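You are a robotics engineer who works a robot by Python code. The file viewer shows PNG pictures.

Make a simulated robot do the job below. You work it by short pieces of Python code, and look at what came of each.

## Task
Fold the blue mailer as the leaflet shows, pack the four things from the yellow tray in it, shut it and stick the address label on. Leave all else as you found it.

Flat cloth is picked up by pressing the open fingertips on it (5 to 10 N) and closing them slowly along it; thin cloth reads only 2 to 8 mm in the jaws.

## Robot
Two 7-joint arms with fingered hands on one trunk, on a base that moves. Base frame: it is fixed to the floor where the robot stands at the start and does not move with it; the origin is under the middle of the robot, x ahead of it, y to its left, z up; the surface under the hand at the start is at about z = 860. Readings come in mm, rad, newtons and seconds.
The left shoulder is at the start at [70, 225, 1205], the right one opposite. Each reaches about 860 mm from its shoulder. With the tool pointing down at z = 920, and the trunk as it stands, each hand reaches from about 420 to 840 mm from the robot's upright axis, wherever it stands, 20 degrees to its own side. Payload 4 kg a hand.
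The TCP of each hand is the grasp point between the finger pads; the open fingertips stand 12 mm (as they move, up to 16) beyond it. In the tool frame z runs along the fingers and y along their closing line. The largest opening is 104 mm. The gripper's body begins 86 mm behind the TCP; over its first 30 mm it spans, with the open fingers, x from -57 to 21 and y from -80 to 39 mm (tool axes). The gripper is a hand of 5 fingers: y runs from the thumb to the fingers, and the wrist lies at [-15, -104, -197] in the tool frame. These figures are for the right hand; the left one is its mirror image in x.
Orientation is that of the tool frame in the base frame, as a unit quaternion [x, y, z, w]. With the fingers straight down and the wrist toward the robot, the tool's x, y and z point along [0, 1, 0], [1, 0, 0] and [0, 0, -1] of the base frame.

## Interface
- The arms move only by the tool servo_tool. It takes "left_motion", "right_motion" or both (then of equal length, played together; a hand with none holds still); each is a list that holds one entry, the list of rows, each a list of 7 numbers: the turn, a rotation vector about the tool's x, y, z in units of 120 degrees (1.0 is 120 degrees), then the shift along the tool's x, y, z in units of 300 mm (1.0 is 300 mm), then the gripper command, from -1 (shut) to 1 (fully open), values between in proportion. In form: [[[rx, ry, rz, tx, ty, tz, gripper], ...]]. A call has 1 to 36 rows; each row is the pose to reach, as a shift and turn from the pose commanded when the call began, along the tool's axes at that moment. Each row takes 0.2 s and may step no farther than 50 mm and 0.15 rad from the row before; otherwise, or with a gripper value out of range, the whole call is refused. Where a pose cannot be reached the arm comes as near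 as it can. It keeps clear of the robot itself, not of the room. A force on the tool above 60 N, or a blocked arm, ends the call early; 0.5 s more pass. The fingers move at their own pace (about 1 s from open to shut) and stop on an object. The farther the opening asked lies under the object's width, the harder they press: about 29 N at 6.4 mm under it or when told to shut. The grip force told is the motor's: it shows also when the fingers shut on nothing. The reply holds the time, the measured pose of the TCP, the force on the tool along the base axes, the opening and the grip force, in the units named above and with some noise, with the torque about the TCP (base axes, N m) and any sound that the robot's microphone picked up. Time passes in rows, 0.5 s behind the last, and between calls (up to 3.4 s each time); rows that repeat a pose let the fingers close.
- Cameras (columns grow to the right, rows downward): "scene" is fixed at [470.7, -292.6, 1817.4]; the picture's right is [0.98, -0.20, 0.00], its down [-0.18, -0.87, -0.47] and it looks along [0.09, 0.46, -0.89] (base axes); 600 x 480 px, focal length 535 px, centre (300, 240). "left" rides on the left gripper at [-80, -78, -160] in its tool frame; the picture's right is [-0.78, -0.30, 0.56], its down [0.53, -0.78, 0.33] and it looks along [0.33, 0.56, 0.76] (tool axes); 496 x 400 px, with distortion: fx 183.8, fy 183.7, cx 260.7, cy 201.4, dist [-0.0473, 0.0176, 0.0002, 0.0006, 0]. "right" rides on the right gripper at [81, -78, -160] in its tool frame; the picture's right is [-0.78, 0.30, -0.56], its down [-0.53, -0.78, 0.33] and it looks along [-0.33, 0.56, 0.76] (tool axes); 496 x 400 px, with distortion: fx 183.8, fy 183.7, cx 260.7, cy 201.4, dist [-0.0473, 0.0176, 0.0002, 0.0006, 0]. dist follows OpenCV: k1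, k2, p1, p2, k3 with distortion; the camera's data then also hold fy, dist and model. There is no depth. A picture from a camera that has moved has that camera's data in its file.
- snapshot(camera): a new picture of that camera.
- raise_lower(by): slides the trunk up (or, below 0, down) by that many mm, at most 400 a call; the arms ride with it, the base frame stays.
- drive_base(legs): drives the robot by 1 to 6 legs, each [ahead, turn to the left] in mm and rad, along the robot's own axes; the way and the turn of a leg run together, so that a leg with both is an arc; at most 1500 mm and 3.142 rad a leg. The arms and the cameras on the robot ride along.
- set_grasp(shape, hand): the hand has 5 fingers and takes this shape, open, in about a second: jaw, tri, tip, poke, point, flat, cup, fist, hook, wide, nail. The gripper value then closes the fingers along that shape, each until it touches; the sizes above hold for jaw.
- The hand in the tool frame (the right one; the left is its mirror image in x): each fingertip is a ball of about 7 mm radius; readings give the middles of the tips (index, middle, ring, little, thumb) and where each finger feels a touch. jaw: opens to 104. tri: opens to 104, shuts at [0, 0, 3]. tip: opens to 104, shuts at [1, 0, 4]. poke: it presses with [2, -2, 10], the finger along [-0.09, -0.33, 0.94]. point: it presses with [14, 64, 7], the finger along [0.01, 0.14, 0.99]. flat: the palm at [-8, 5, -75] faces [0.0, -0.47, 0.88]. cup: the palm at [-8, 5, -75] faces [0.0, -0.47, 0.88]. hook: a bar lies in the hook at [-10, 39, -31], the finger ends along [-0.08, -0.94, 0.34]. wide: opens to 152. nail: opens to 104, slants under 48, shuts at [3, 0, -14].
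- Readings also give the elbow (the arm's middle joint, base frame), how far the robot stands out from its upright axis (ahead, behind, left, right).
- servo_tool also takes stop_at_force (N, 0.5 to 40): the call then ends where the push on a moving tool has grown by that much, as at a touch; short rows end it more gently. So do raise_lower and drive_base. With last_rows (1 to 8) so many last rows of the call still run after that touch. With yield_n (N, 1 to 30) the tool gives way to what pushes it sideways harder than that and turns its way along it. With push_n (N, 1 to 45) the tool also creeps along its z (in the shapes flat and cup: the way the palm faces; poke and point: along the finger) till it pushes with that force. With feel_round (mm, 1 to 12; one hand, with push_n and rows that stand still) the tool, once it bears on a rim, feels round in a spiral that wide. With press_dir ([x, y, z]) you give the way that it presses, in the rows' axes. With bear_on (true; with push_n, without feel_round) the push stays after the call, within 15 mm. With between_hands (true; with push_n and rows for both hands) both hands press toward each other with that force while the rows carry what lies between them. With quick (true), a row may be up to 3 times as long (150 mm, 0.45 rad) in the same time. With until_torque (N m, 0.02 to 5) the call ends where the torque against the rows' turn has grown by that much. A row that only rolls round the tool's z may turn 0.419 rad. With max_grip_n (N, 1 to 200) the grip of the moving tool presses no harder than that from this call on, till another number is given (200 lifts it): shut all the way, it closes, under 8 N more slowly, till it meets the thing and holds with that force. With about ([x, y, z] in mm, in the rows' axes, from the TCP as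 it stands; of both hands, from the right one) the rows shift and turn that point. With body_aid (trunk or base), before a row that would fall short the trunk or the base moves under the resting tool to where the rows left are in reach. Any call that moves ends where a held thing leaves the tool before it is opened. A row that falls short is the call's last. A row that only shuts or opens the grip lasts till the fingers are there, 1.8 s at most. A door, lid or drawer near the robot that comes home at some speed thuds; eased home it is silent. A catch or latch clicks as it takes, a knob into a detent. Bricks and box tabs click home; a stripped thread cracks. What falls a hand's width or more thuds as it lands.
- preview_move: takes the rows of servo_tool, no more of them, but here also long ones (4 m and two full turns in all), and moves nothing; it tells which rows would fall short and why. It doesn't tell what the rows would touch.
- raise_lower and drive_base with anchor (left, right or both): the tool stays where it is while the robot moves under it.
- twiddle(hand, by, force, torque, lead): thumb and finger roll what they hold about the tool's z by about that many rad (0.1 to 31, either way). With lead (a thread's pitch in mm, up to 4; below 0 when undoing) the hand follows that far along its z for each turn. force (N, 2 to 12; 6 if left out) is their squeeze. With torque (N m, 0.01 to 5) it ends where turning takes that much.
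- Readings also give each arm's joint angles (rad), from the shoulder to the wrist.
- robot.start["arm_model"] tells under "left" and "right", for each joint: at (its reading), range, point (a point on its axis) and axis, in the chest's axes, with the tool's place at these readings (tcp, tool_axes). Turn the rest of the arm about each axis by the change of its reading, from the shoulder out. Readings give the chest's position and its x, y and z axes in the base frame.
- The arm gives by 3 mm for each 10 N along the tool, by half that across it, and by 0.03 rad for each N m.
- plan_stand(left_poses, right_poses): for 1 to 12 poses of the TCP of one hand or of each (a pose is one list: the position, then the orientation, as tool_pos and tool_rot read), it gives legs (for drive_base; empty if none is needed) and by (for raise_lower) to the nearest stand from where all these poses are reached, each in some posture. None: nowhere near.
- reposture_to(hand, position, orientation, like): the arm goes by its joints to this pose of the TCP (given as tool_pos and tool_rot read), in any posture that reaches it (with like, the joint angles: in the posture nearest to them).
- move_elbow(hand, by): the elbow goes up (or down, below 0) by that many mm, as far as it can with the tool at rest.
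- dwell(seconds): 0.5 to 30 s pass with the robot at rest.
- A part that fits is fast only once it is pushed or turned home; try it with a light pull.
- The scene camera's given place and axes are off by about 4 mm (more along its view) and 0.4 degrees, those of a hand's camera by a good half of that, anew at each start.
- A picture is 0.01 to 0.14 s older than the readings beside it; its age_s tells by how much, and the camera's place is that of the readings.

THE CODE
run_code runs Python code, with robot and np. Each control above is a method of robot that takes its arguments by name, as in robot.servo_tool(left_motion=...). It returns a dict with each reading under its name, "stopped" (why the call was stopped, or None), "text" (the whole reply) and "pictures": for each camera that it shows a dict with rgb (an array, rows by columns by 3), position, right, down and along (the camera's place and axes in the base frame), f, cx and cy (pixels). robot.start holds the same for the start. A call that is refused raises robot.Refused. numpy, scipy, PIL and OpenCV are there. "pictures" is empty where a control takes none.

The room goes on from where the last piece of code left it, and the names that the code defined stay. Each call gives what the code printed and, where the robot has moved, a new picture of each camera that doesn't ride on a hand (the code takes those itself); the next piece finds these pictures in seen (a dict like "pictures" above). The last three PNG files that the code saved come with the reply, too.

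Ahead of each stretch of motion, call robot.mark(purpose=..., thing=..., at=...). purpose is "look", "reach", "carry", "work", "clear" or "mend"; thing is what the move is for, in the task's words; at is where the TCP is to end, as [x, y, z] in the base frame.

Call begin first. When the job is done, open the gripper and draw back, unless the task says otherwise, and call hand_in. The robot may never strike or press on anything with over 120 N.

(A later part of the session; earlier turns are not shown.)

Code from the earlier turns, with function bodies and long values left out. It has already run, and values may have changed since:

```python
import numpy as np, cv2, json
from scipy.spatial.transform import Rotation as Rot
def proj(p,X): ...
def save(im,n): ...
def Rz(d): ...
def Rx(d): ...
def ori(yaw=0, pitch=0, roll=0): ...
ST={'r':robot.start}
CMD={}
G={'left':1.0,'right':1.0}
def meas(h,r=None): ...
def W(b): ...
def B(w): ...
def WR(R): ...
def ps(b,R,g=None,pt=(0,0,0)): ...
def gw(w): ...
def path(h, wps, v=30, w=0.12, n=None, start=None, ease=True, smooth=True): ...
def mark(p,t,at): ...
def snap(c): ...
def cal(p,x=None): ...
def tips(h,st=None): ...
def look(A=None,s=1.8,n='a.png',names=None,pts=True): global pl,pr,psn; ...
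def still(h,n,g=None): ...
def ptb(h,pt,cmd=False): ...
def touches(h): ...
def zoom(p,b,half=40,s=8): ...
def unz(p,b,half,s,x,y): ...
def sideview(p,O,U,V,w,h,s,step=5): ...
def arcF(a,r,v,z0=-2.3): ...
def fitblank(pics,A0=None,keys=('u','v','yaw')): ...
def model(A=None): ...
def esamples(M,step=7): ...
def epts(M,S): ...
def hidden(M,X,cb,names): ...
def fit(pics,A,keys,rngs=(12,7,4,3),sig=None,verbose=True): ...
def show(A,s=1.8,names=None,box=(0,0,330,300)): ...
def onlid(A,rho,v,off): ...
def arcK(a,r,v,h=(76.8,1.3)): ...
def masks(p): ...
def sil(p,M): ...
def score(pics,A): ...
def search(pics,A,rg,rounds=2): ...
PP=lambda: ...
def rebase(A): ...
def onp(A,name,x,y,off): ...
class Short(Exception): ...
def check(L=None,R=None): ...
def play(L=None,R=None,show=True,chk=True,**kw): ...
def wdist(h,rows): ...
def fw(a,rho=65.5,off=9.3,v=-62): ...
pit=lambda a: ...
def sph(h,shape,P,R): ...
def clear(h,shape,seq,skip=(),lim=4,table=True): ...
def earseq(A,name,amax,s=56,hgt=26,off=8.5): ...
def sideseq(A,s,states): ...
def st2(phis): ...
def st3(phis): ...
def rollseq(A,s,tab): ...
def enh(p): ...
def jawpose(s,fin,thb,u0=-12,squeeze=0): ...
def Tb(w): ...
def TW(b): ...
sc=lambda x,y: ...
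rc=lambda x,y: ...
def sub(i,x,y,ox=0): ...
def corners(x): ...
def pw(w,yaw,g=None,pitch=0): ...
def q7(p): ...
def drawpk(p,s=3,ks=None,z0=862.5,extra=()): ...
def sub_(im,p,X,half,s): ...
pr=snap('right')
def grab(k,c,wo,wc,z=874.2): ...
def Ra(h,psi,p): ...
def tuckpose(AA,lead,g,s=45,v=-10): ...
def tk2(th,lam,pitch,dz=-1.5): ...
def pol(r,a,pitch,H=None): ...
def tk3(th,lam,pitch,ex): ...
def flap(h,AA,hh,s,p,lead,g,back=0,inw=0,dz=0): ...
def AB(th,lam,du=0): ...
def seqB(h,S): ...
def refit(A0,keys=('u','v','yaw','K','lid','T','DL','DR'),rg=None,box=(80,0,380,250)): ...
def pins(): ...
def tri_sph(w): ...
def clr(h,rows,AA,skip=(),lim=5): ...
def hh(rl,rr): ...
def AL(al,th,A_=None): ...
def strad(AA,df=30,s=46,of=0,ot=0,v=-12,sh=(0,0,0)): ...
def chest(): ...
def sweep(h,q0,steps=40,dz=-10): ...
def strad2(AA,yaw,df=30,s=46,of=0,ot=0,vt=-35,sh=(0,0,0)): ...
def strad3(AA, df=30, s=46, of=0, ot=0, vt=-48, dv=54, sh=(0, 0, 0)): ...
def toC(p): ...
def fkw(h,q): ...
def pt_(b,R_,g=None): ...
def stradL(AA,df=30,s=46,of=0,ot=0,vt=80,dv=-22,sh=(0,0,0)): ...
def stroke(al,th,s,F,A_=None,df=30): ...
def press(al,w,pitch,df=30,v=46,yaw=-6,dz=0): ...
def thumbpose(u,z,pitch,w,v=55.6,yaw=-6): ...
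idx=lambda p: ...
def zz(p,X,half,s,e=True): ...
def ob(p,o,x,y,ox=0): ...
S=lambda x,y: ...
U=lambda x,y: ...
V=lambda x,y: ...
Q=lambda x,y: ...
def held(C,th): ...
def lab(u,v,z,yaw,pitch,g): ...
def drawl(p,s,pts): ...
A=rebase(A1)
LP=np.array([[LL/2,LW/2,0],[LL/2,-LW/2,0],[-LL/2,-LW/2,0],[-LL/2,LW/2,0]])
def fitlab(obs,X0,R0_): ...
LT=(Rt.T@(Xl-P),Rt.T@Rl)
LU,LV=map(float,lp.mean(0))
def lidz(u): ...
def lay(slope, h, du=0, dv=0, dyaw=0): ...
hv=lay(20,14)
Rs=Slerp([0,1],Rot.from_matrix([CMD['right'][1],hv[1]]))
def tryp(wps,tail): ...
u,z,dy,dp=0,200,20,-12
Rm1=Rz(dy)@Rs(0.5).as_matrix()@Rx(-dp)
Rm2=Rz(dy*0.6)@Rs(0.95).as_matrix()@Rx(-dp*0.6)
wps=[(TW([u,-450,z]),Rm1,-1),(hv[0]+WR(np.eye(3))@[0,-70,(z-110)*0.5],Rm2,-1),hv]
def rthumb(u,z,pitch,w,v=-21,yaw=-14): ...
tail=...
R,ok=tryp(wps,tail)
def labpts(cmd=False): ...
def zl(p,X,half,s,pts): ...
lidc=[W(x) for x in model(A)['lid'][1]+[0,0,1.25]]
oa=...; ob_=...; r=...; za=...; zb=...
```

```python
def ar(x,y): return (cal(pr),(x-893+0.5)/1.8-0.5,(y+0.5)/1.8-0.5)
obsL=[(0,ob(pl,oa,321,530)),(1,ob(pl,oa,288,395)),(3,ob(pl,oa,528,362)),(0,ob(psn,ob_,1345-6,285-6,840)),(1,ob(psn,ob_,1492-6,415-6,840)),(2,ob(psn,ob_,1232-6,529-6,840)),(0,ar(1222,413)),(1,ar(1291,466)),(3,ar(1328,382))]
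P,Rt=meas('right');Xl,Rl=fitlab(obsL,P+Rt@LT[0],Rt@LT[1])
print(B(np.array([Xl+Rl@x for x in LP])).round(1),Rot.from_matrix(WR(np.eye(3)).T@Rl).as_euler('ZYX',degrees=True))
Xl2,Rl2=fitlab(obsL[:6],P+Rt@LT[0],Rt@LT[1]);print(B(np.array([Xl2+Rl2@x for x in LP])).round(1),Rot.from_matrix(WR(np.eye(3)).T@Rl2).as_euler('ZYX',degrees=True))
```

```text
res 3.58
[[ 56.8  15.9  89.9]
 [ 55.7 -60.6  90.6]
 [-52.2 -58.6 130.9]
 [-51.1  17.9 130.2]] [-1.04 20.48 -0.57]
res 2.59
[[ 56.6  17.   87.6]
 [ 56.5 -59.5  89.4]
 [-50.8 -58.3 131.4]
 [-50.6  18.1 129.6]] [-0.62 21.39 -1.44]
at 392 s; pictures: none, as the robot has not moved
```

```python
LT=(Rt.T@((Xl+Xl2)/2-P),Rt.T@Rl)
Pr,Rr_=CMD['right'];Ub=WR(np.eye(3));pv=W([57,-21,90]);Rc_=Rz(0.7)
tg=(pv+Rc_@(Pr-pv)+Ub@[0.6,1.0,-11.5],Rc_@Rr_,-1)
R=path('right',[tg],n=8)
def ltip(u,v,z,w=36,yaw=-83,pitch=4,roll=14): return ps([u,v,z],ori(yaw,pitch,roll),gw(w),(-4.5,0,3.1))
L=path('left',[ltip(40,20,135),ltip(47,-20,104)],n=8);hh(L,R)
print(B(np.array([L[-1][0]+L[-1][1]@x for x in [(-9,25,3.7),(9,25,3.7),(0,-25,2.5)]])).round(1),wdist('left',L[-1:]))
mark('carry','address label onto the lid',tg[0])
r=play(L,R);touches('right')
mark('work','press the label on',ltip(47,-20,90)[0])
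L=path('left',[ltip(48,-20,86)],v=3,ease=False)
r=play(L,None,stop_at_force=3);touches('left');touches('right')
look();za,oa=zl(pl,W([0,-10,90]),105,4,list(labpts())+lidc);zb,ob_=zl(psn,W([0,-10,90]),70,6,list(labpts())+lidc);save(np.hstack([za,zb]),'b.png')
```

```text
hand-hand (51, 'cam', 'iM', 7)
[[ 45.9 -45.4 104.1]
 [ 63.2 -43.  108.4]
 [ 48.1   5.4 103.9]] [496.]
t 394.2 ['right_touch: [[8.2, 0.0, 3.4], [-7.0, -0.8, 4.5], -, -, [-0.9, -1.0, 2.8]]', "left joints allow a turn about the tool's z of: [1.396, -1.92]", "right joints allow a turn about the tool's z of: [1.396, -1.222]"]
L box[ 51.29 -20.16 103.4 ] err[ 0.73 -0.89 -4.69] rot[-0.03 -0.04 -0.03] F[ 0.08 -0.78  0.2 ] w36.6 gf0.0 {}
R box[-41.77 -19.96 115.8 ] err[-1.31 -0.17  0.91] rot[-0.08 -0.06  0.06] F[ 0.02 -1.22  0.2 ] w0.1 gf9.3 {'right_touch': [[8.2, 0.0, 3.4], [-7.0, -0.8, 4.5], None, None, [-0.9, -1.0, 2.8]]}
 touch right 0 [8.2, 0.0, 3.4] [-36.65 -12.98 113.84]
 touch right 1 [-7.0, -0.8, 4.5] [-39.49 -27.94 114.77]
 touch right 4 [-0.9, -1.0, 2.8] [-39.67 -21.63 114.23]
STOPPED: stopped in row 5 (left hand): the force on the tool changed by as much as was asked; the commanded pose now lies on the row's line, as far along as the tool got
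t 395.6 ['left_touch: [-, -, -, -, [-2.6, -29.2, 11.6]]', 'right_touch: [[7.7, -0.1, 2.0], [-7.7, -0.7, 4.3], -, -, [-0.1, -0.6, 2.5]]', "left joints allow a turn about the tool's z of: [1.396, -1.92]", "stopped in row 5 (left hand): the force on the tool changed by as much as was asked; the commanded pose now lies on the row's line, as far along as the tool got"]
L box[ 51.76 -19.64  98.2 ] err[0. 0. 0.] rot[0. 0. 0.] F[0.45 0.3  1.5 ] w36.7 gf0.1 {'left_touch': [None, None, None, None, [-2.6, -29.2, 11.6]]}
R box[-41.99 -19.93 116.  ] err[-1.53 -0.14  1.11] rot[-0.2   0.04  0.03] F[-0.5  -0.02 -0.4 ] w0.1 gf8.9 {'right_touch': [[7.7, -0.1, 2.0], [-7.7, -0.7, 4.3], None, None, [-0.1, -0.6, 2.5]]}
 touch left 4 [-2.6, -29.2, 11.6] [48.58  8.47 84.29]
 touch right 0 [7.7, -0.1, 2.0] [-38.33 -13.05 114.38]
 touch right 1 [-7.7, -0.7, 4.3] [-40.02 -28.52 115.22]
 touch right 4 [-0.1, -0.6, 2.5] [-39.86 -20.72 114.79]
at 396 s; pictures: scene, a.png, b.png
```

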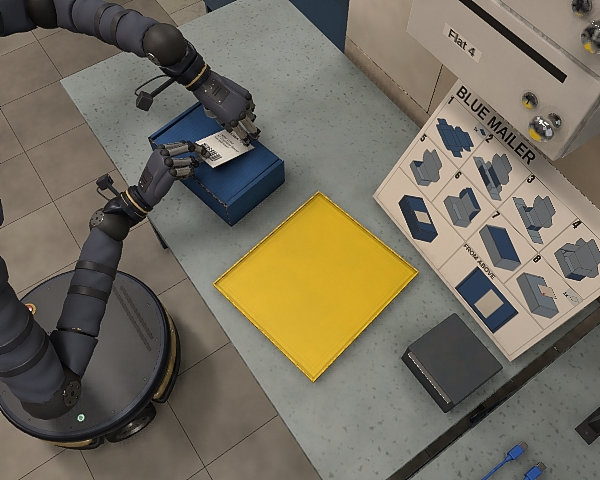

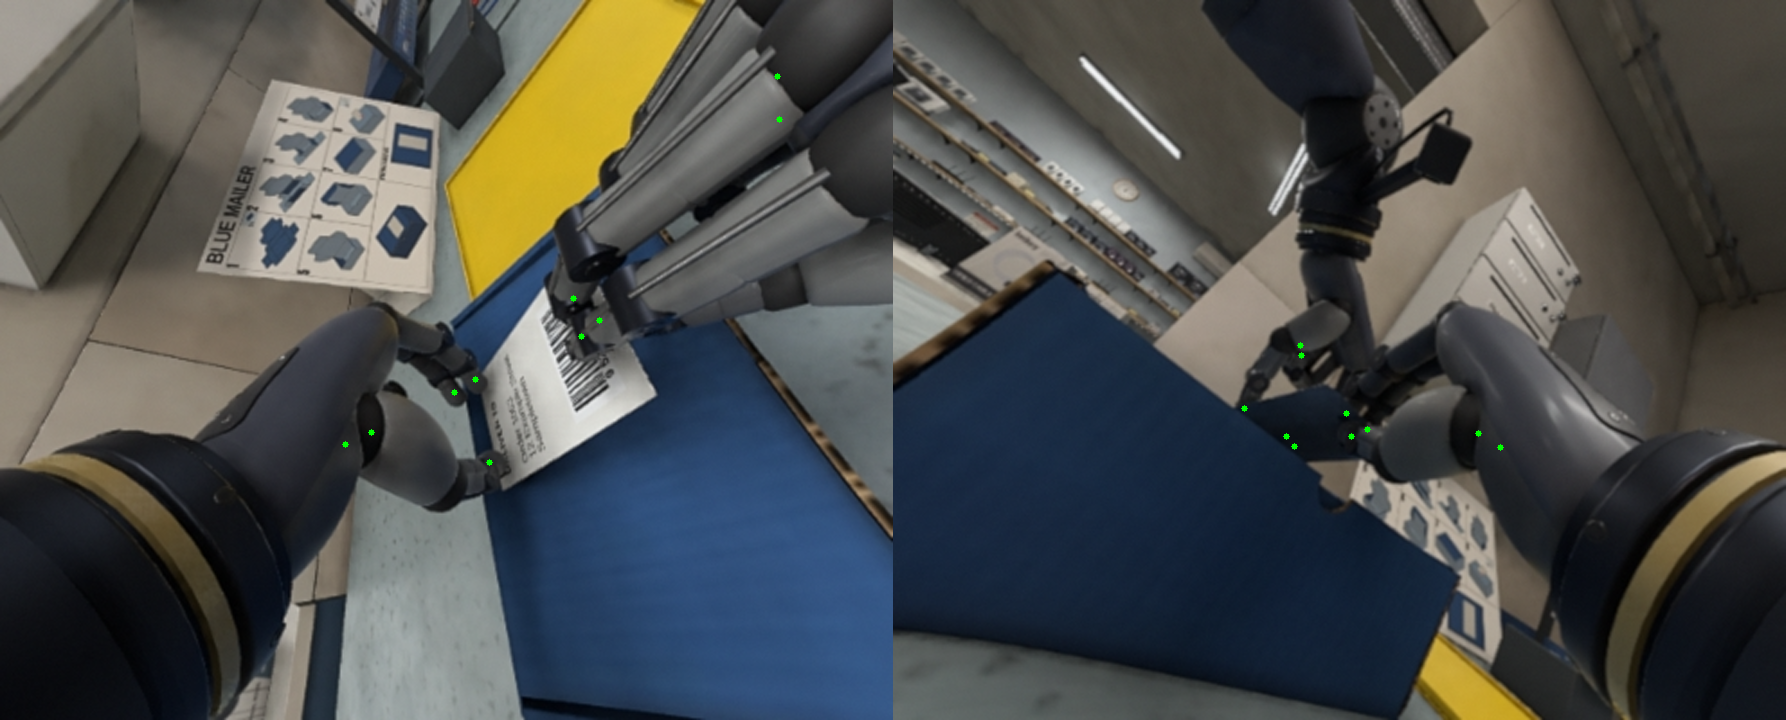

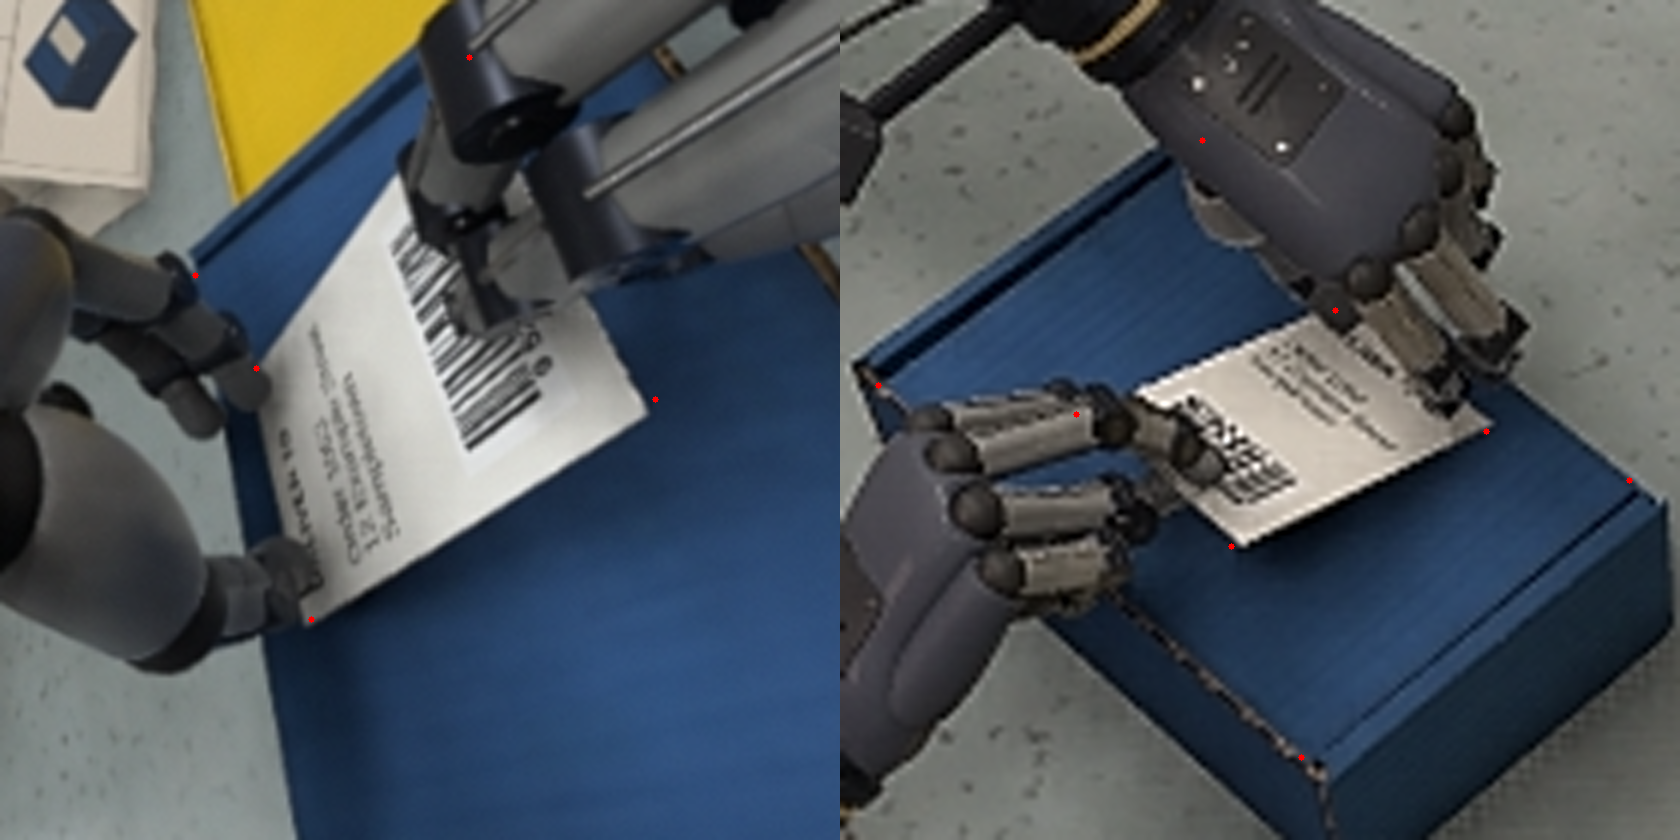

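```python
Pl,Rl_=CMD['left'];pc=Pl+Rl_@[-4.5,0,3.1]
def lp_(dz,dp=-2.5):
    R_=Rl_@Rx(-dp);return (pc+[0,0,-dz]-R_@[-4.5,0,3.1],R_,gw(36))
print(B(tips('right')).round(1),Rot.from_matrix(ori(0,0).T@Ub.T@CMD['right'][1]).as_euler('ZXY',degrees=True))
Pr,Rr_=CMD['right'];Rbr=Ub.T@Rr_
def rth(u,z,dp,w,v=-21): return ps([u,v,z],Rbr@Rx(-dp),gw(w),(0,-w/2-7,2.5))
L=path('left',[lp_(3)],n=2);R=still('right',2,-1)
r=play(L,R);touches('left')
wR=[rth(-44,104,-3,14),rth(-47,95,-8,24),rth(-70,95,-10,28),rth(-84,102,-10,30)]
R=path('right',wR[:2],n=5,start=(Pr,Rr_,gw(6)));R+=path('right',wR[2:],n=5,start=R[-1])
L=path('left',[lp_(4.2)],n=5);L+=path('left',[lp_(6.2)],n=3,start=L[-1])
clr('right',R,A,lim=6)
r=play(L,R);touches('left');touches('right')
tgtL=[W([LU+x[0],LV+x[1],lidz(x[0])]) for x in LP]
look();za,oa=zl(pl,W([0,-10,90]),105,4,tgtL+lidc);zb,ob_=zl(psn,W([0,-10,90]),70,6,tgtL+lidc);save(np.hstack([za,zb]),'b.png')
```

```text
[[ -35.6  -13.1  119.5]
 [ -39.   -29.9  120.3]
 [-110.9  -26.9  132.5]
 [-116.8  -37.9  133.6]
 [ -41.5  -20.9  109.9]] [-11.66 -72.94 -26.57]
t 396.2 ['left_touch: [[-11.7, 26.4, 12.1], -, -, -, [-3.1, -29.3, 11.7]]', 'right_touch: [[7.9, -0.3, 3.5], [-7.0, -0.8, 4.3], -, -, [-1.2, -0.9, 2.6]]', "left joints allow a turn about the tool's z of: [1.396, -1.92]", "right joints allow a turn about the tool's z of: [1.396, -1.222]"]
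L box[ 51.57 -19.75  97.9 ] err[-0.21  0.02  2.69] rot[-0.33  0.2  -0.2 ] F[ 1.46 -0.87  5.2 ] w35.6 gf0.0 {'left_touch': [[-11.7, 26.4, 12.1], None, None, None, [-3.1, -29.3, 11.7]]}
R box[-42.21 -19.9  115.8 ] err[-1.75 -0.11  0.91] rot[-0.2   0.04  0.03] F[-0.41  0.28 -0.3 ] w0.1 gf9.0 {'right_touch': [[7.9, -0.3, 3.5], [-7.0, -0.8, 4.3], None, None, [-1.2, -0.9, 2.6]]}
 touch left 0 [-11.7, 26.4, 12.1] [ 46.88 -47.52  84.23]
 touch left 4 [-3.1, -29.3, 11.7] [47.53  8.83 84.79]
clr right {}
t 398.5 ['left_touch: [[-12.9, 25.2, 12.5], -, -, -, -]', "left joints allow a turn about the tool's z of: [1.396, -1.92]", "right joints allow a turn about the tool's z of: [1.047, -1.047]"]
L box[ 51.46 -19.56  93.5 ] err[-0.32  0.22  1.49] rot[-0.17  0.13 -0.29] F[-1.33  0.54  2.6 ] w37.3 gf0.0 {'left_touch': [[-12.9, 25.2, 12.5], None, None, None, None]}
R box[-76.61 -20.36 124.5 ] err[-0.21 -0.31  1.73] rot[-0.39  0.17 -0.02] F[ 0.91 -0.26 -0.8 ] w30.9 gf0.0 {}
 touch left 0 [-12.9, 25.2, 12.5] [ 45.59 -46.29  79.06]
at 399 s; pictures: scene, a.png, b.png
```

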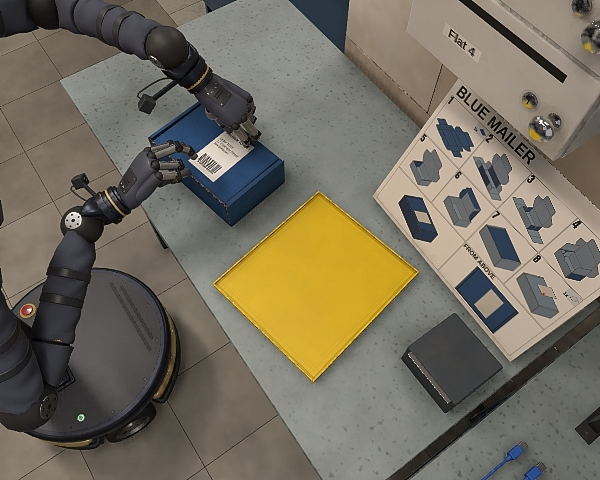

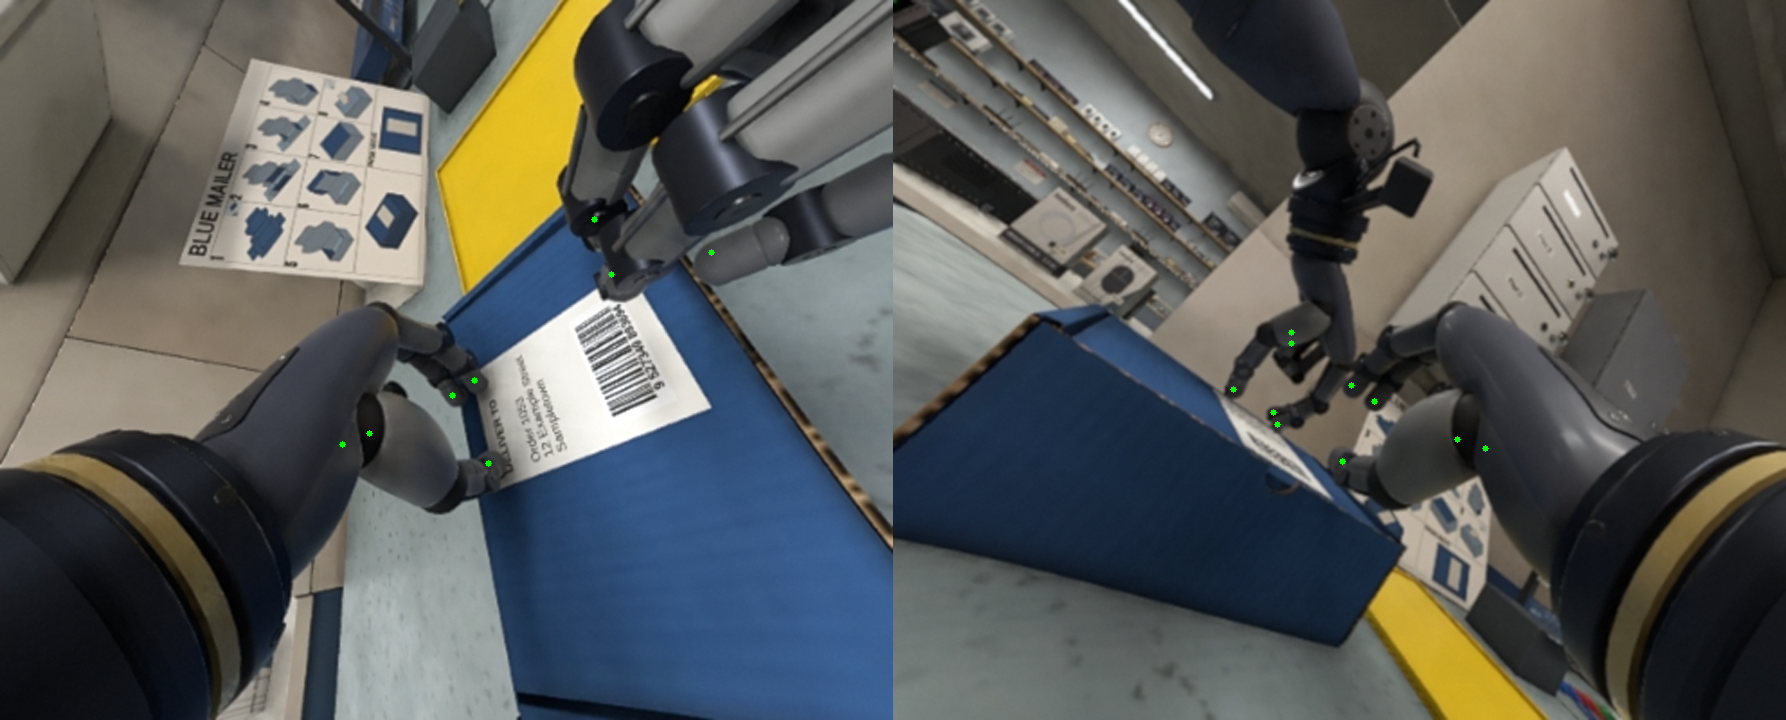

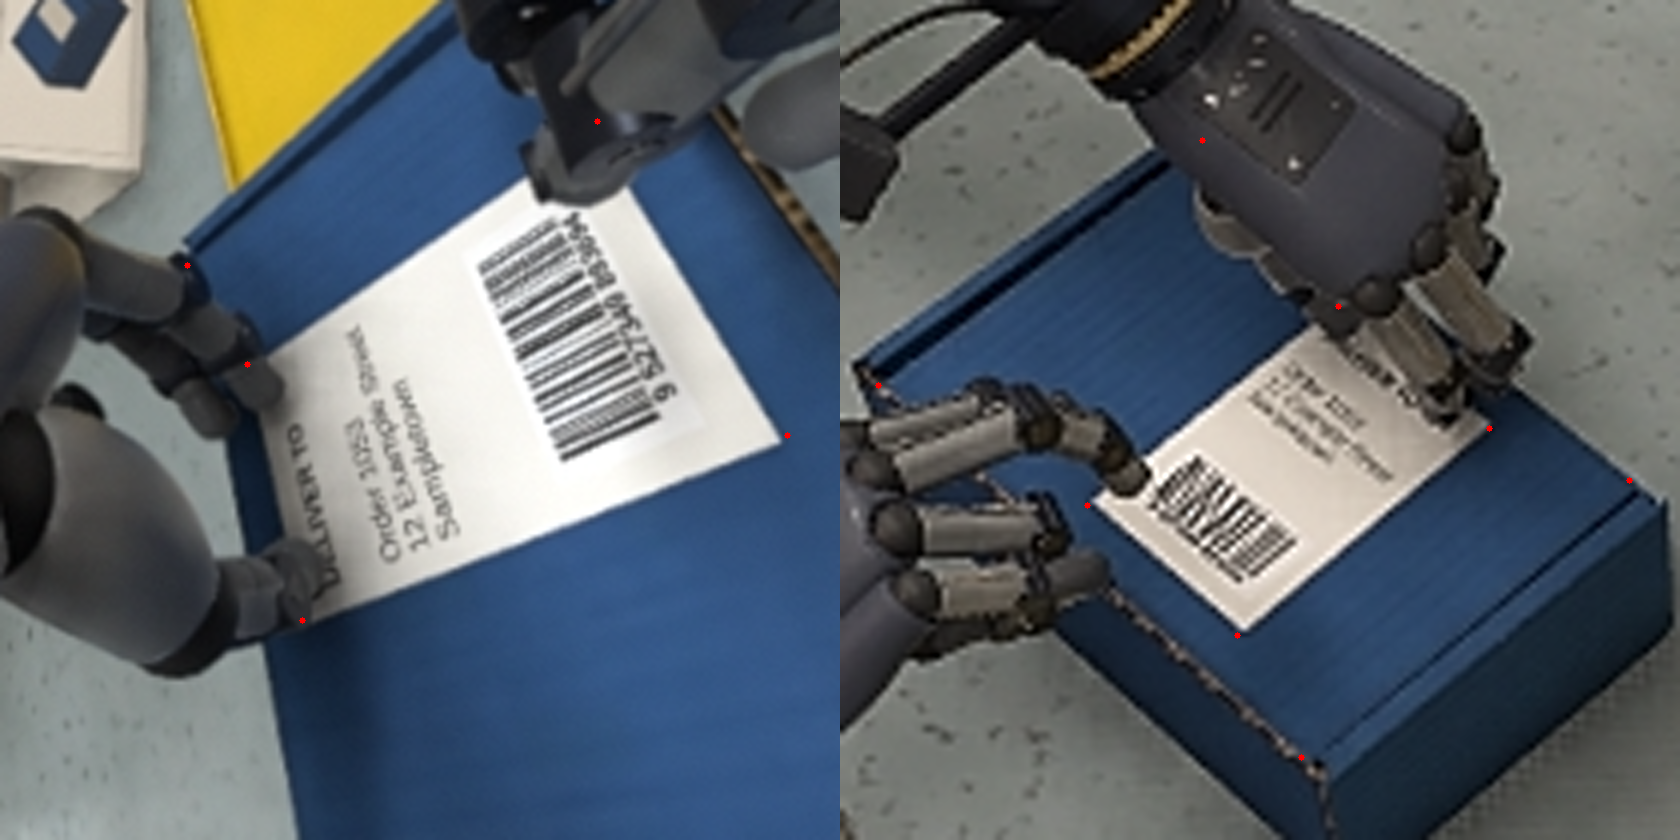

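```python
wR=[rth(-82,120,-7,40,v=-90),rth(-66,138,-7,60,v=-200),lab(-60,-440,190,0,55,1.0)]
R=path('right',wR,v=34);clr('right',R,A);print(len(R),wdist('right',R))
L=path('left',[lp_(11,-1.2)],n=4);L+=[L[-1]]*(len(R)-4)
assert check(L,R)
mark('work','press the label on',L[-1][0])
r=play(L,R);touches('left');print(r['right_joint angles'],Tb(r['right_elbow']))
```

```text
clr right {}
11 [288. 284. 282. 283. 288. 295. 296. 295. 298. 304. 310.]
t 401.9 ['left_touch: [-, -, -, -, [-3.2, -29.0, 11.8]]', "left joints allow a turn about the tool's z of: [1.396, -1.92]", "right joints allow a turn about the tool's z of: [0.873, -4.189]"]
L box[ 50.99 -19.72  93.9 ] err[-0.79 -0.01  6.7 ] rot[0.17 0.27 0.07] F[-0.09 -0.3   9.7 ] w34.3 gf0.2 {'left_touch': [None, None, None, None, [-3.2, -29.0, 11.8]]}
R box[-110.7  -310.39  191.8 ] err[ 0.12 -0.17 -0.21] rot[-0.36  0.1   0.23] F[-0.45 -0.3   0.2 ] w97.8 gf0.1 {}
 touch left 4 [-3.2, -29.0, 11.8] [47.18  8.42 80.33]
[-0.981, 1.007, 0.709, 2.265, 2.353, 0.298, -1.229] [-584.   -521.48  248.6 ]
at 402 s; pictures: scene
```

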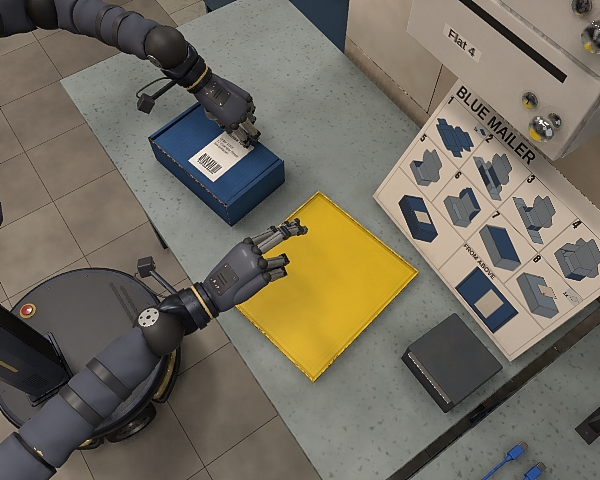

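```python
def lq(u,z,w=36): return ps([u,-20.5,z],ori(-85,2,3),gw(w))
for u,zs in ((2,78.4),(-38,77.2)):
    mark('work','press the label on',lq(u,zs+12)[0])
    u0=B(CMD['left'][0])[0]
    L=path('left',[(CMD['left'][0]+[0,0,17],CMD['left'][1],gw(36)),lq(u+4,zs+23),lq(u,zs+13)],v=13,smooth=False)
    L+=path('left',[lq(u,zs+12.3-6.5)],n=3,start=L[-1],ease=False);L+=[L[-1]]*4
    r=play(L,None);touches('left')
```

```text
t 405.7 ['left_mean force: [-0.85, 0.65, 10.29]', 'left_touch: [-, -, -, -, [-3.2, -29.7, 11.9]]', 'right_mean force: [0.2, 0.22, -0.26]', "left joints allow a turn about the tool's z of: [1.396, -2.443]"]
L box[  1.71 -21.08  90.3 ] err[-0.29 -0.58  6.1 ] rot[0.16 0.11 0.08] F[-0.54  1.7  10.2 ] w36.3 gf0.0 {'left_touch': [None, None, None, None, [-3.2, -29.7, 11.9]]}
R box[-111.69 -309.35  190.4 ] err[-0.87  0.87 -1.61] rot[-0.36  0.1   0.23] F[-0.08  0.42  0.4 ] w97.8 gf0.0 {}
 touch left 4 [-3.2, -29.7, 11.9] [-3.34  7.89 77.3 ]
t 409.2 ['left_mean force: [-1.22, 0.45, 11.31]', 'left_touch: [-, -, -, -, [-2.5, -28.5, 11.8]]', 'right_mean force: [0.28, -0.15, 0.02]', "left joints allow a turn about the tool's z of: [1.745, -2.443]"]
L box[-38.97 -20.29  90.3 ] err[-0.97  0.21  7.3 ] rot[0.16 0.11 0.08] F[ 0.06  0.44 11.5 ] w35.4 gf0.0 {'left_touch': [None, None, None, None, [-2.5, -28.5, 11.8]]}
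R box[-111.77 -309.3   190.4 ] err[-0.95  0.92 -1.61] rot[-0.36  0.1   0.23] F[-0.39  0.14  0.5 ] w97.8 gf0.0 {}
 touch left 4 [-2.5, -28.5, 11.8] [-43.23   7.55  77.47]
at 409 s; pictures: scene
```

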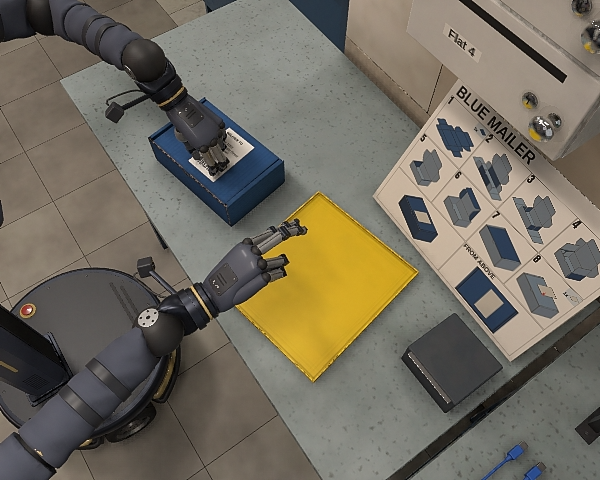

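```python
look()
print(CMD, G)
```

```text
{'left': (array([421.62, 370.37, 943.  ]), array([[ 0.77,  0.63,  0.06],
       [ 0.63, -0.77,  0.01],
       [ 0.05,  0.03, -1.  ]])), 'right': (array([ 524.1 ,   89.77, 1052.01]), array([[-0.4 ,  0.53,  0.75],
       [ 0.92,  0.23,  0.32],
       [-0.  ,  0.82, -0.57]]))} {'left': -0.3076923076923077, 'right': 1.0}
at 412 s; pictures: a.png
```

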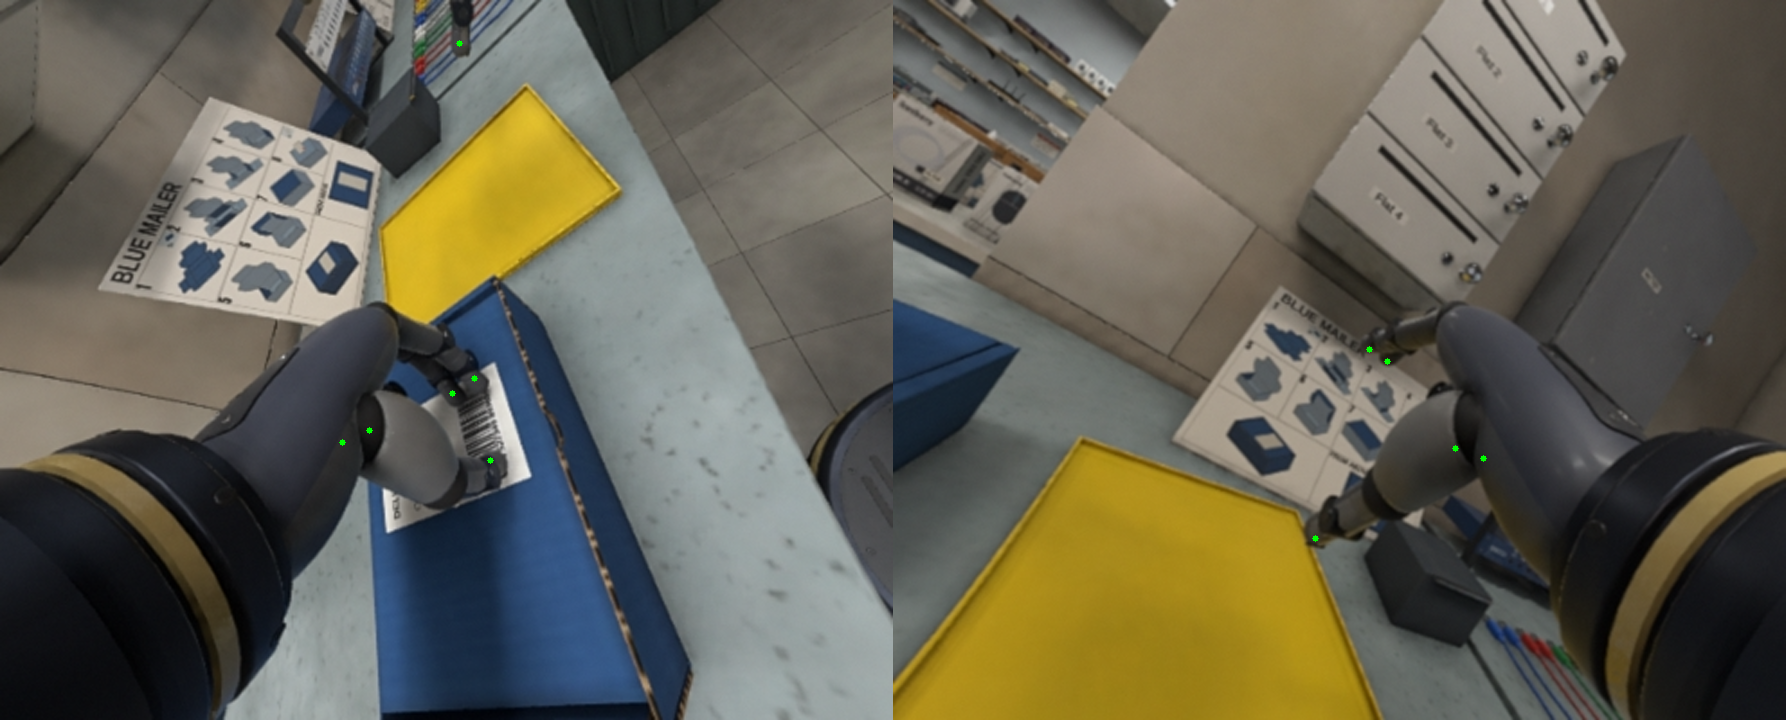

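```python
print(np.array([B(x) for x in tgtL]).round(1))
print(np.array([B(x) for x in lidc]).round(1))
print(np.array([B(x) for x in tips('left')]).round(1))
print(ST['r']['text'])
```

```text
[[ 57.5  17.7  78.9]
 [ 57.5 -58.8  78.9]
 [-57.7 -58.8  75.3]
 [-57.7  17.7  75.3]]
[[  74.9  109.    79.5]
 [  74.9 -109.    79.5]
 [ -74.7 -109.    74.8]
 [ -74.7  109.    74.8]]
[[-45.3 -46.   86.8]
 [-27.6 -43.9  88.3]
 [-18.  -10.3 147. ]
 [ -7.1  -7.6 154.2]
 [-41.4   5.6  85.6]]
time_s: 409.2
left_tool_pos: [420.7, 370.0, 950.3]
left_tool_rot: [0.942, 0.335, 0.031, 0.006]
left_force: [-0.2, 0.4, 11.5]
left_mean force: [-1.22, 0.45, 11.31]
left_torque: [0.21, 0.17, 0.03]
left_gripper_width: 35.4
left_grasp_force: 0.0
left_shape: tri
left_fingertips: [[-8.7, 24.9, 3.8], [9.1, 24.4, 3.3], [24.8, -6.3, -55.7], [36.3, -7.8, -62.3], [-0.4, -26.1, 3.8]]
left_touch: [-, -, -, -, [-2.5, -28.5, 11.8]]
left_joint angles: [1.189, 0.197, -1.314, 1.648, 1.108, -1.093, 0.065]
left_elbow: [164.5, 695.4, 1089.8]
right_tool_pos: [522.8, 90.0, 1050.4]
right_tool_rot: [0.488, 0.739, 0.389, 0.254]
right_force: [-0.4, -0.1, 0.5]
right_mean force: [0.28, -0.15, 0.02]
right_torque: [0.03, -0.02, 0.0]
right_gripper_width: 97.8
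right_grasp_force: 0.0
right_shape: tri
right_fingertips: [[8.8, 57.1, 2.7], [-8.1, 58.9, 3.4], [-25.5, -7.2, -54.4], [-36.7, -8.0, -61.8], [-0.2, -59.4, 2.2]]
right_joint angles: [-0.988, 1.007, 0.716, 2.269, 2.358, 0.298, -1.23]
right_elbow: [74.1, -192.3, 1105.8]
left joints allow a turn about the tool's z of: [1.745, -2.443]
trunk travel left (down, up): [-705.0, 235.0]
robot x, y, heading: [-73.3, 298.4, 0.409]
stands out: [542.0, 270.0, 334.0, 584.0]
chest position: [-75.5, 298.3, 1209.0]
chest axes: [[0.9174, 0.3979, 0.0011], [-0.3979, 0.9174, -0.0002], [-0.0011, -0.0003, 1.0]]
at 412 s; pictures: none, as the robot has not moved
```

```python
def lq2(u,z,v=-20.5): return ps([u,v,z],ori(-85,-3,3),gw(36))
mark('work','address label',lq2(-5,85)[0])
L=path('left',[lq(-38,97),lq2(-20,100),lq2(-5,97),lq2(-5,92)],v=12,w=0.06)
play(L=L)
L=path('left',[lq2(-5,82)],v=2,ease=False)
L+= [L[-1]]*2
r=play(L=L,stop_at_force=10)
touches('left')
print(np.array([B(x) for x in tips('left')]).round(1))
```

```text
t 414.0 ["left joints allow a turn about the tool's z of: [1.396, -2.094]"]
L box[ -3.9  -22.22  92.6 ] err[ 1.1  -1.72  0.6 ] rot[-0.09  0.11  0.04] F[-0.75 -0.58  0.3 ] w34.8 gf0.1 {}
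R box[-112.63 -309.32  189.7 ] err[-1.81  0.9  -2.31] rot[-0.28  0.04  0.2 ] F[ 0.75  0.58 -0.6 ] w97.8 gf0.1 {}
STOPPED: stopped in row 5 (left hand): the force on the tool changed by as much as was asked; the commanded pose now lies on the row's line, as far along as the tool got
t 416.0 ['left_touch: [[-13.1, 26.8, 11.7], -, -, -, -]', "left joints allow a turn about the tool's z of: [1.396, -2.094]", "stopped in row 5 (left hand): the force on the tool changed by as much as was asked; the commanded pose now lies on the row's line, as far along as the tool got"]
L box[ -3.19 -20.65  91.3 ] err[0. 0. 0.] rot[0. 0. 0.] F[-0.36  0.    1.6 ] w35.4 gf0.3 {'left_touch': [[-13.1, 26.8, 11.7], None, None, None, None]}
R box[-110.88 -308.33  191.  ] err[-0.05  1.89 -1.01] rot[-0.28  0.04  0.2 ] F[-0.22 -0.33 -0.5 ] w97.8 gf0.0 {}
 touch left 0 [-13.1, 26.8, 11.7] [-13.35 -47.81  77.68]
[[ -9.5 -46.   85.9]
 [  8.1 -44.   87.3]
 [ 18.2 -15.2 148.5]
 [ 29.2 -13.1 155.7]
 [ -5.7   5.5  88.7]]
at 416 s; pictures: scene
```

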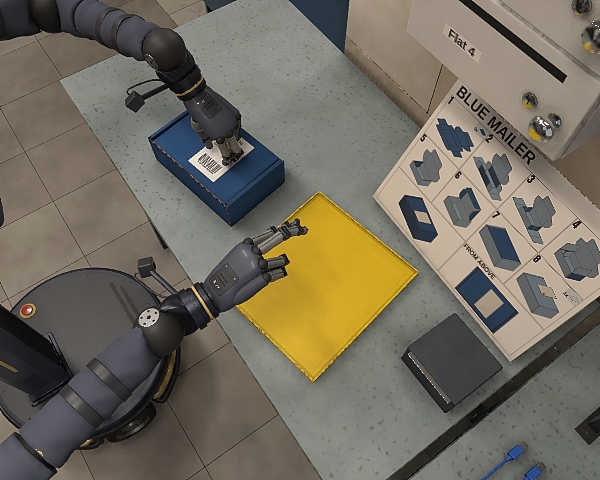

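```python
end=ps([-40,110,215],ori(-70,5),1.0)
mark('clear','address label',end[0])
L=path('left',[ps([-3.2,-20.6,120],ori(-85,-3,3),gw(40)),ps([-12,10,165],ori(-80,0,2),0.4),end],v=30,w=0.1)
play(L=L)
look()
im,o=zz(psn,W([0,0,60]),85,6,False);save(im,'b.png')
```

```text
t 418.9 ["left joints allow a turn about the tool's z of: [3.316, -2.967]"]
L box[-39.7 109.3 213.6] err[ 0.3 -0.7 -1.4] rot[ 0.13  0.22 -0.13] F[-0.05  0.64 -0.1 ] w97.4 gf0.0 {}
R box[-110.4  -308.17  190.8 ] err[ 0.42  2.05 -1.21] rot[-0.35  0.17  0.09] F[-0.81 -0.66  0.2 ] w97.8 gf0.1 {}
at 420 s; pictures: scene, a.png, b.png
```

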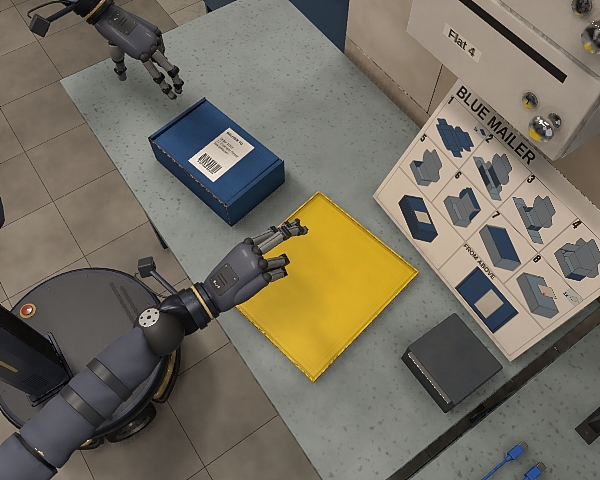

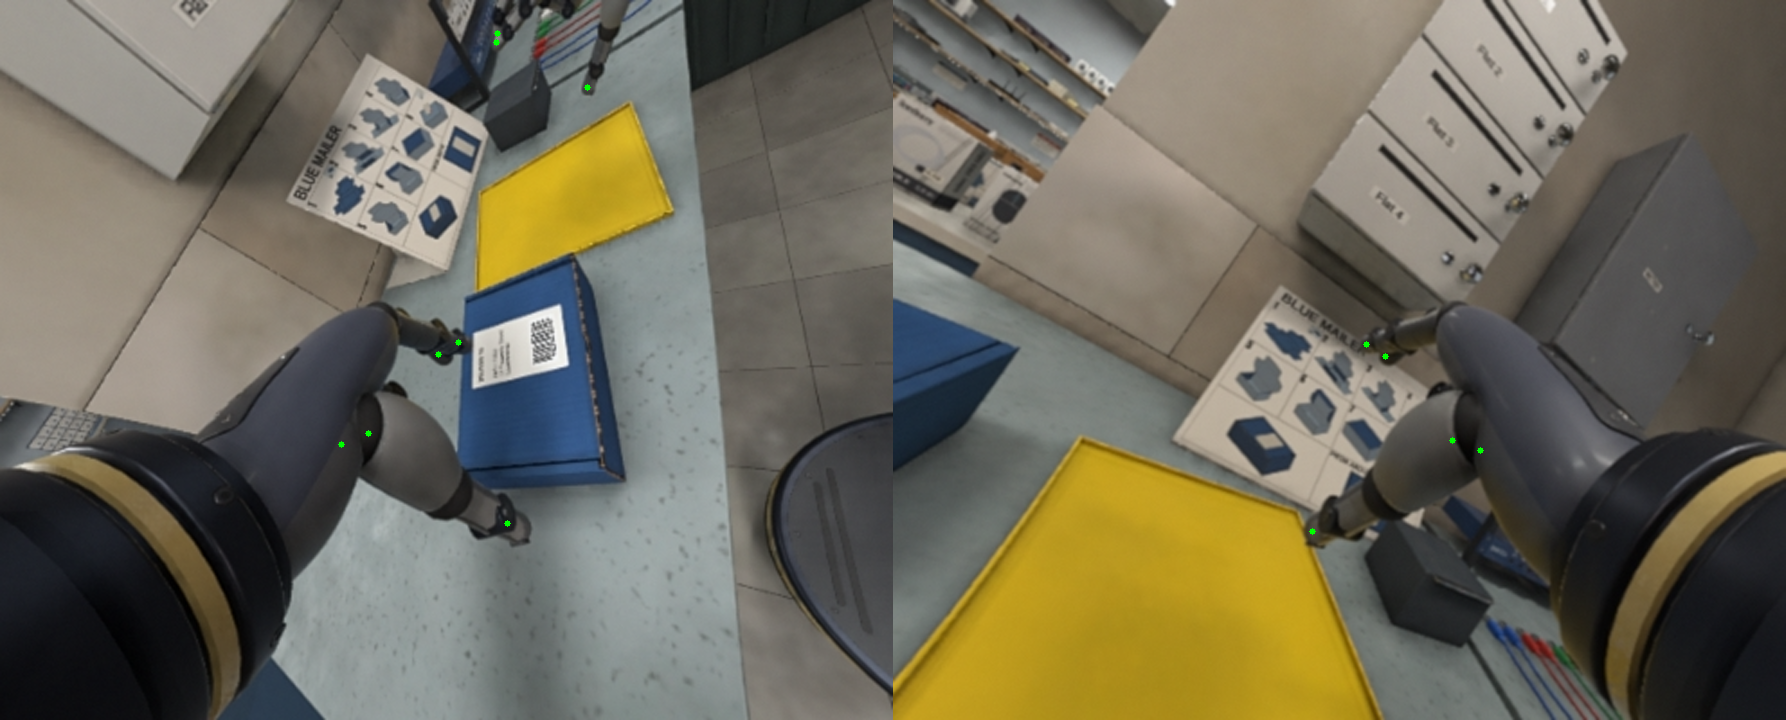

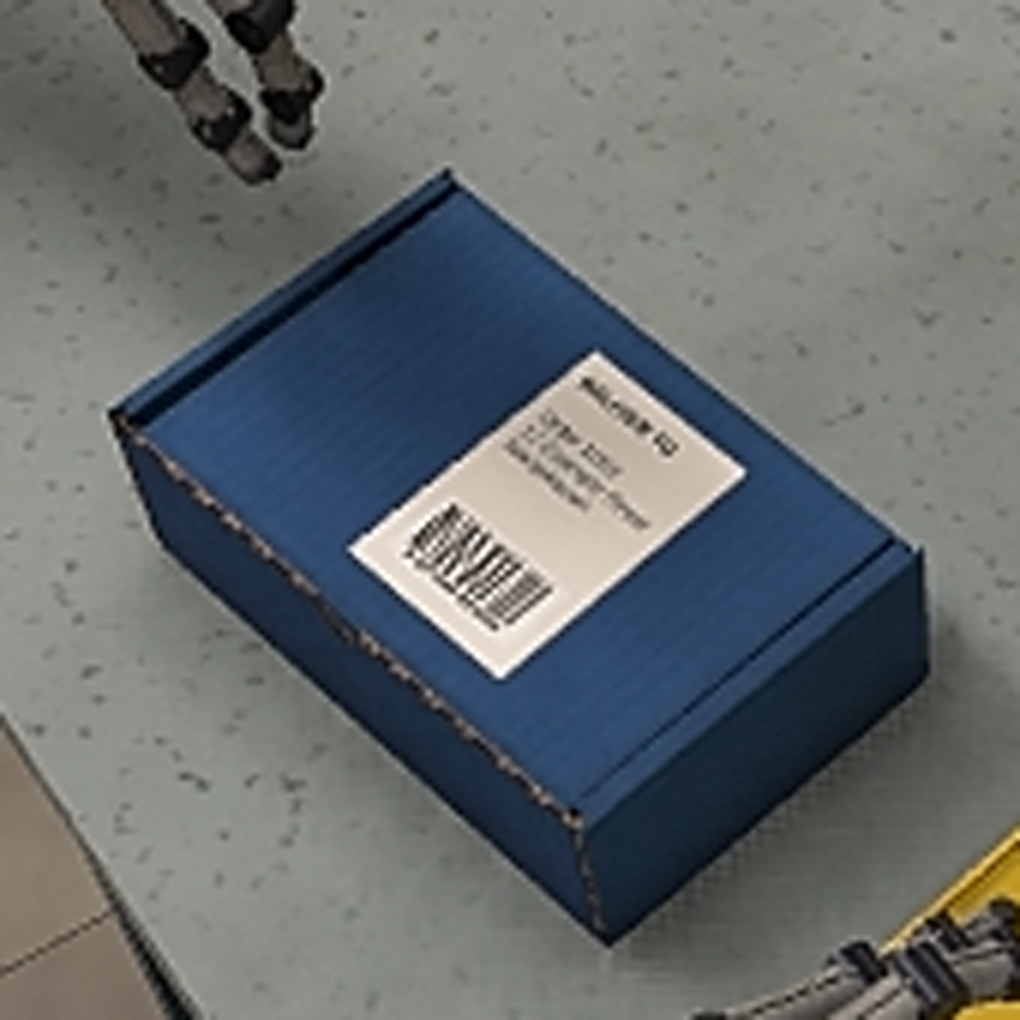

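```python
import cv2
s0=robot.start['pictures']['scene']['rgb'];s1=snap('scene')['rgb']
save(cv2.resize(np.hstack([s0,s1]),None,fx=1.5,fy=1.5,interpolation=cv2.INTER_CUBIC),'a.png')
ims=[snap('scene')['rgb'].astype(np.float32) for _ in range(6)]
m=np.mean(ims,0).astype(np.uint8)
save(cv2.resize(m[70:370,360:600],None,fx=4.5,fy=4.5,interpolation=cv2.INTER_CUBIC),'b.png')
a,o=zl(psn,W([0,0,60]),85,5,list(tgtL)+list(lidc))
b,o=zl(pl,W([0,0,70]),85,5,list(tgtL)+list(lidc))
save(np.hstack([a,b]),'c.png')
```

```text
at 425 s; pictures: a.png, b.png, c.png
```

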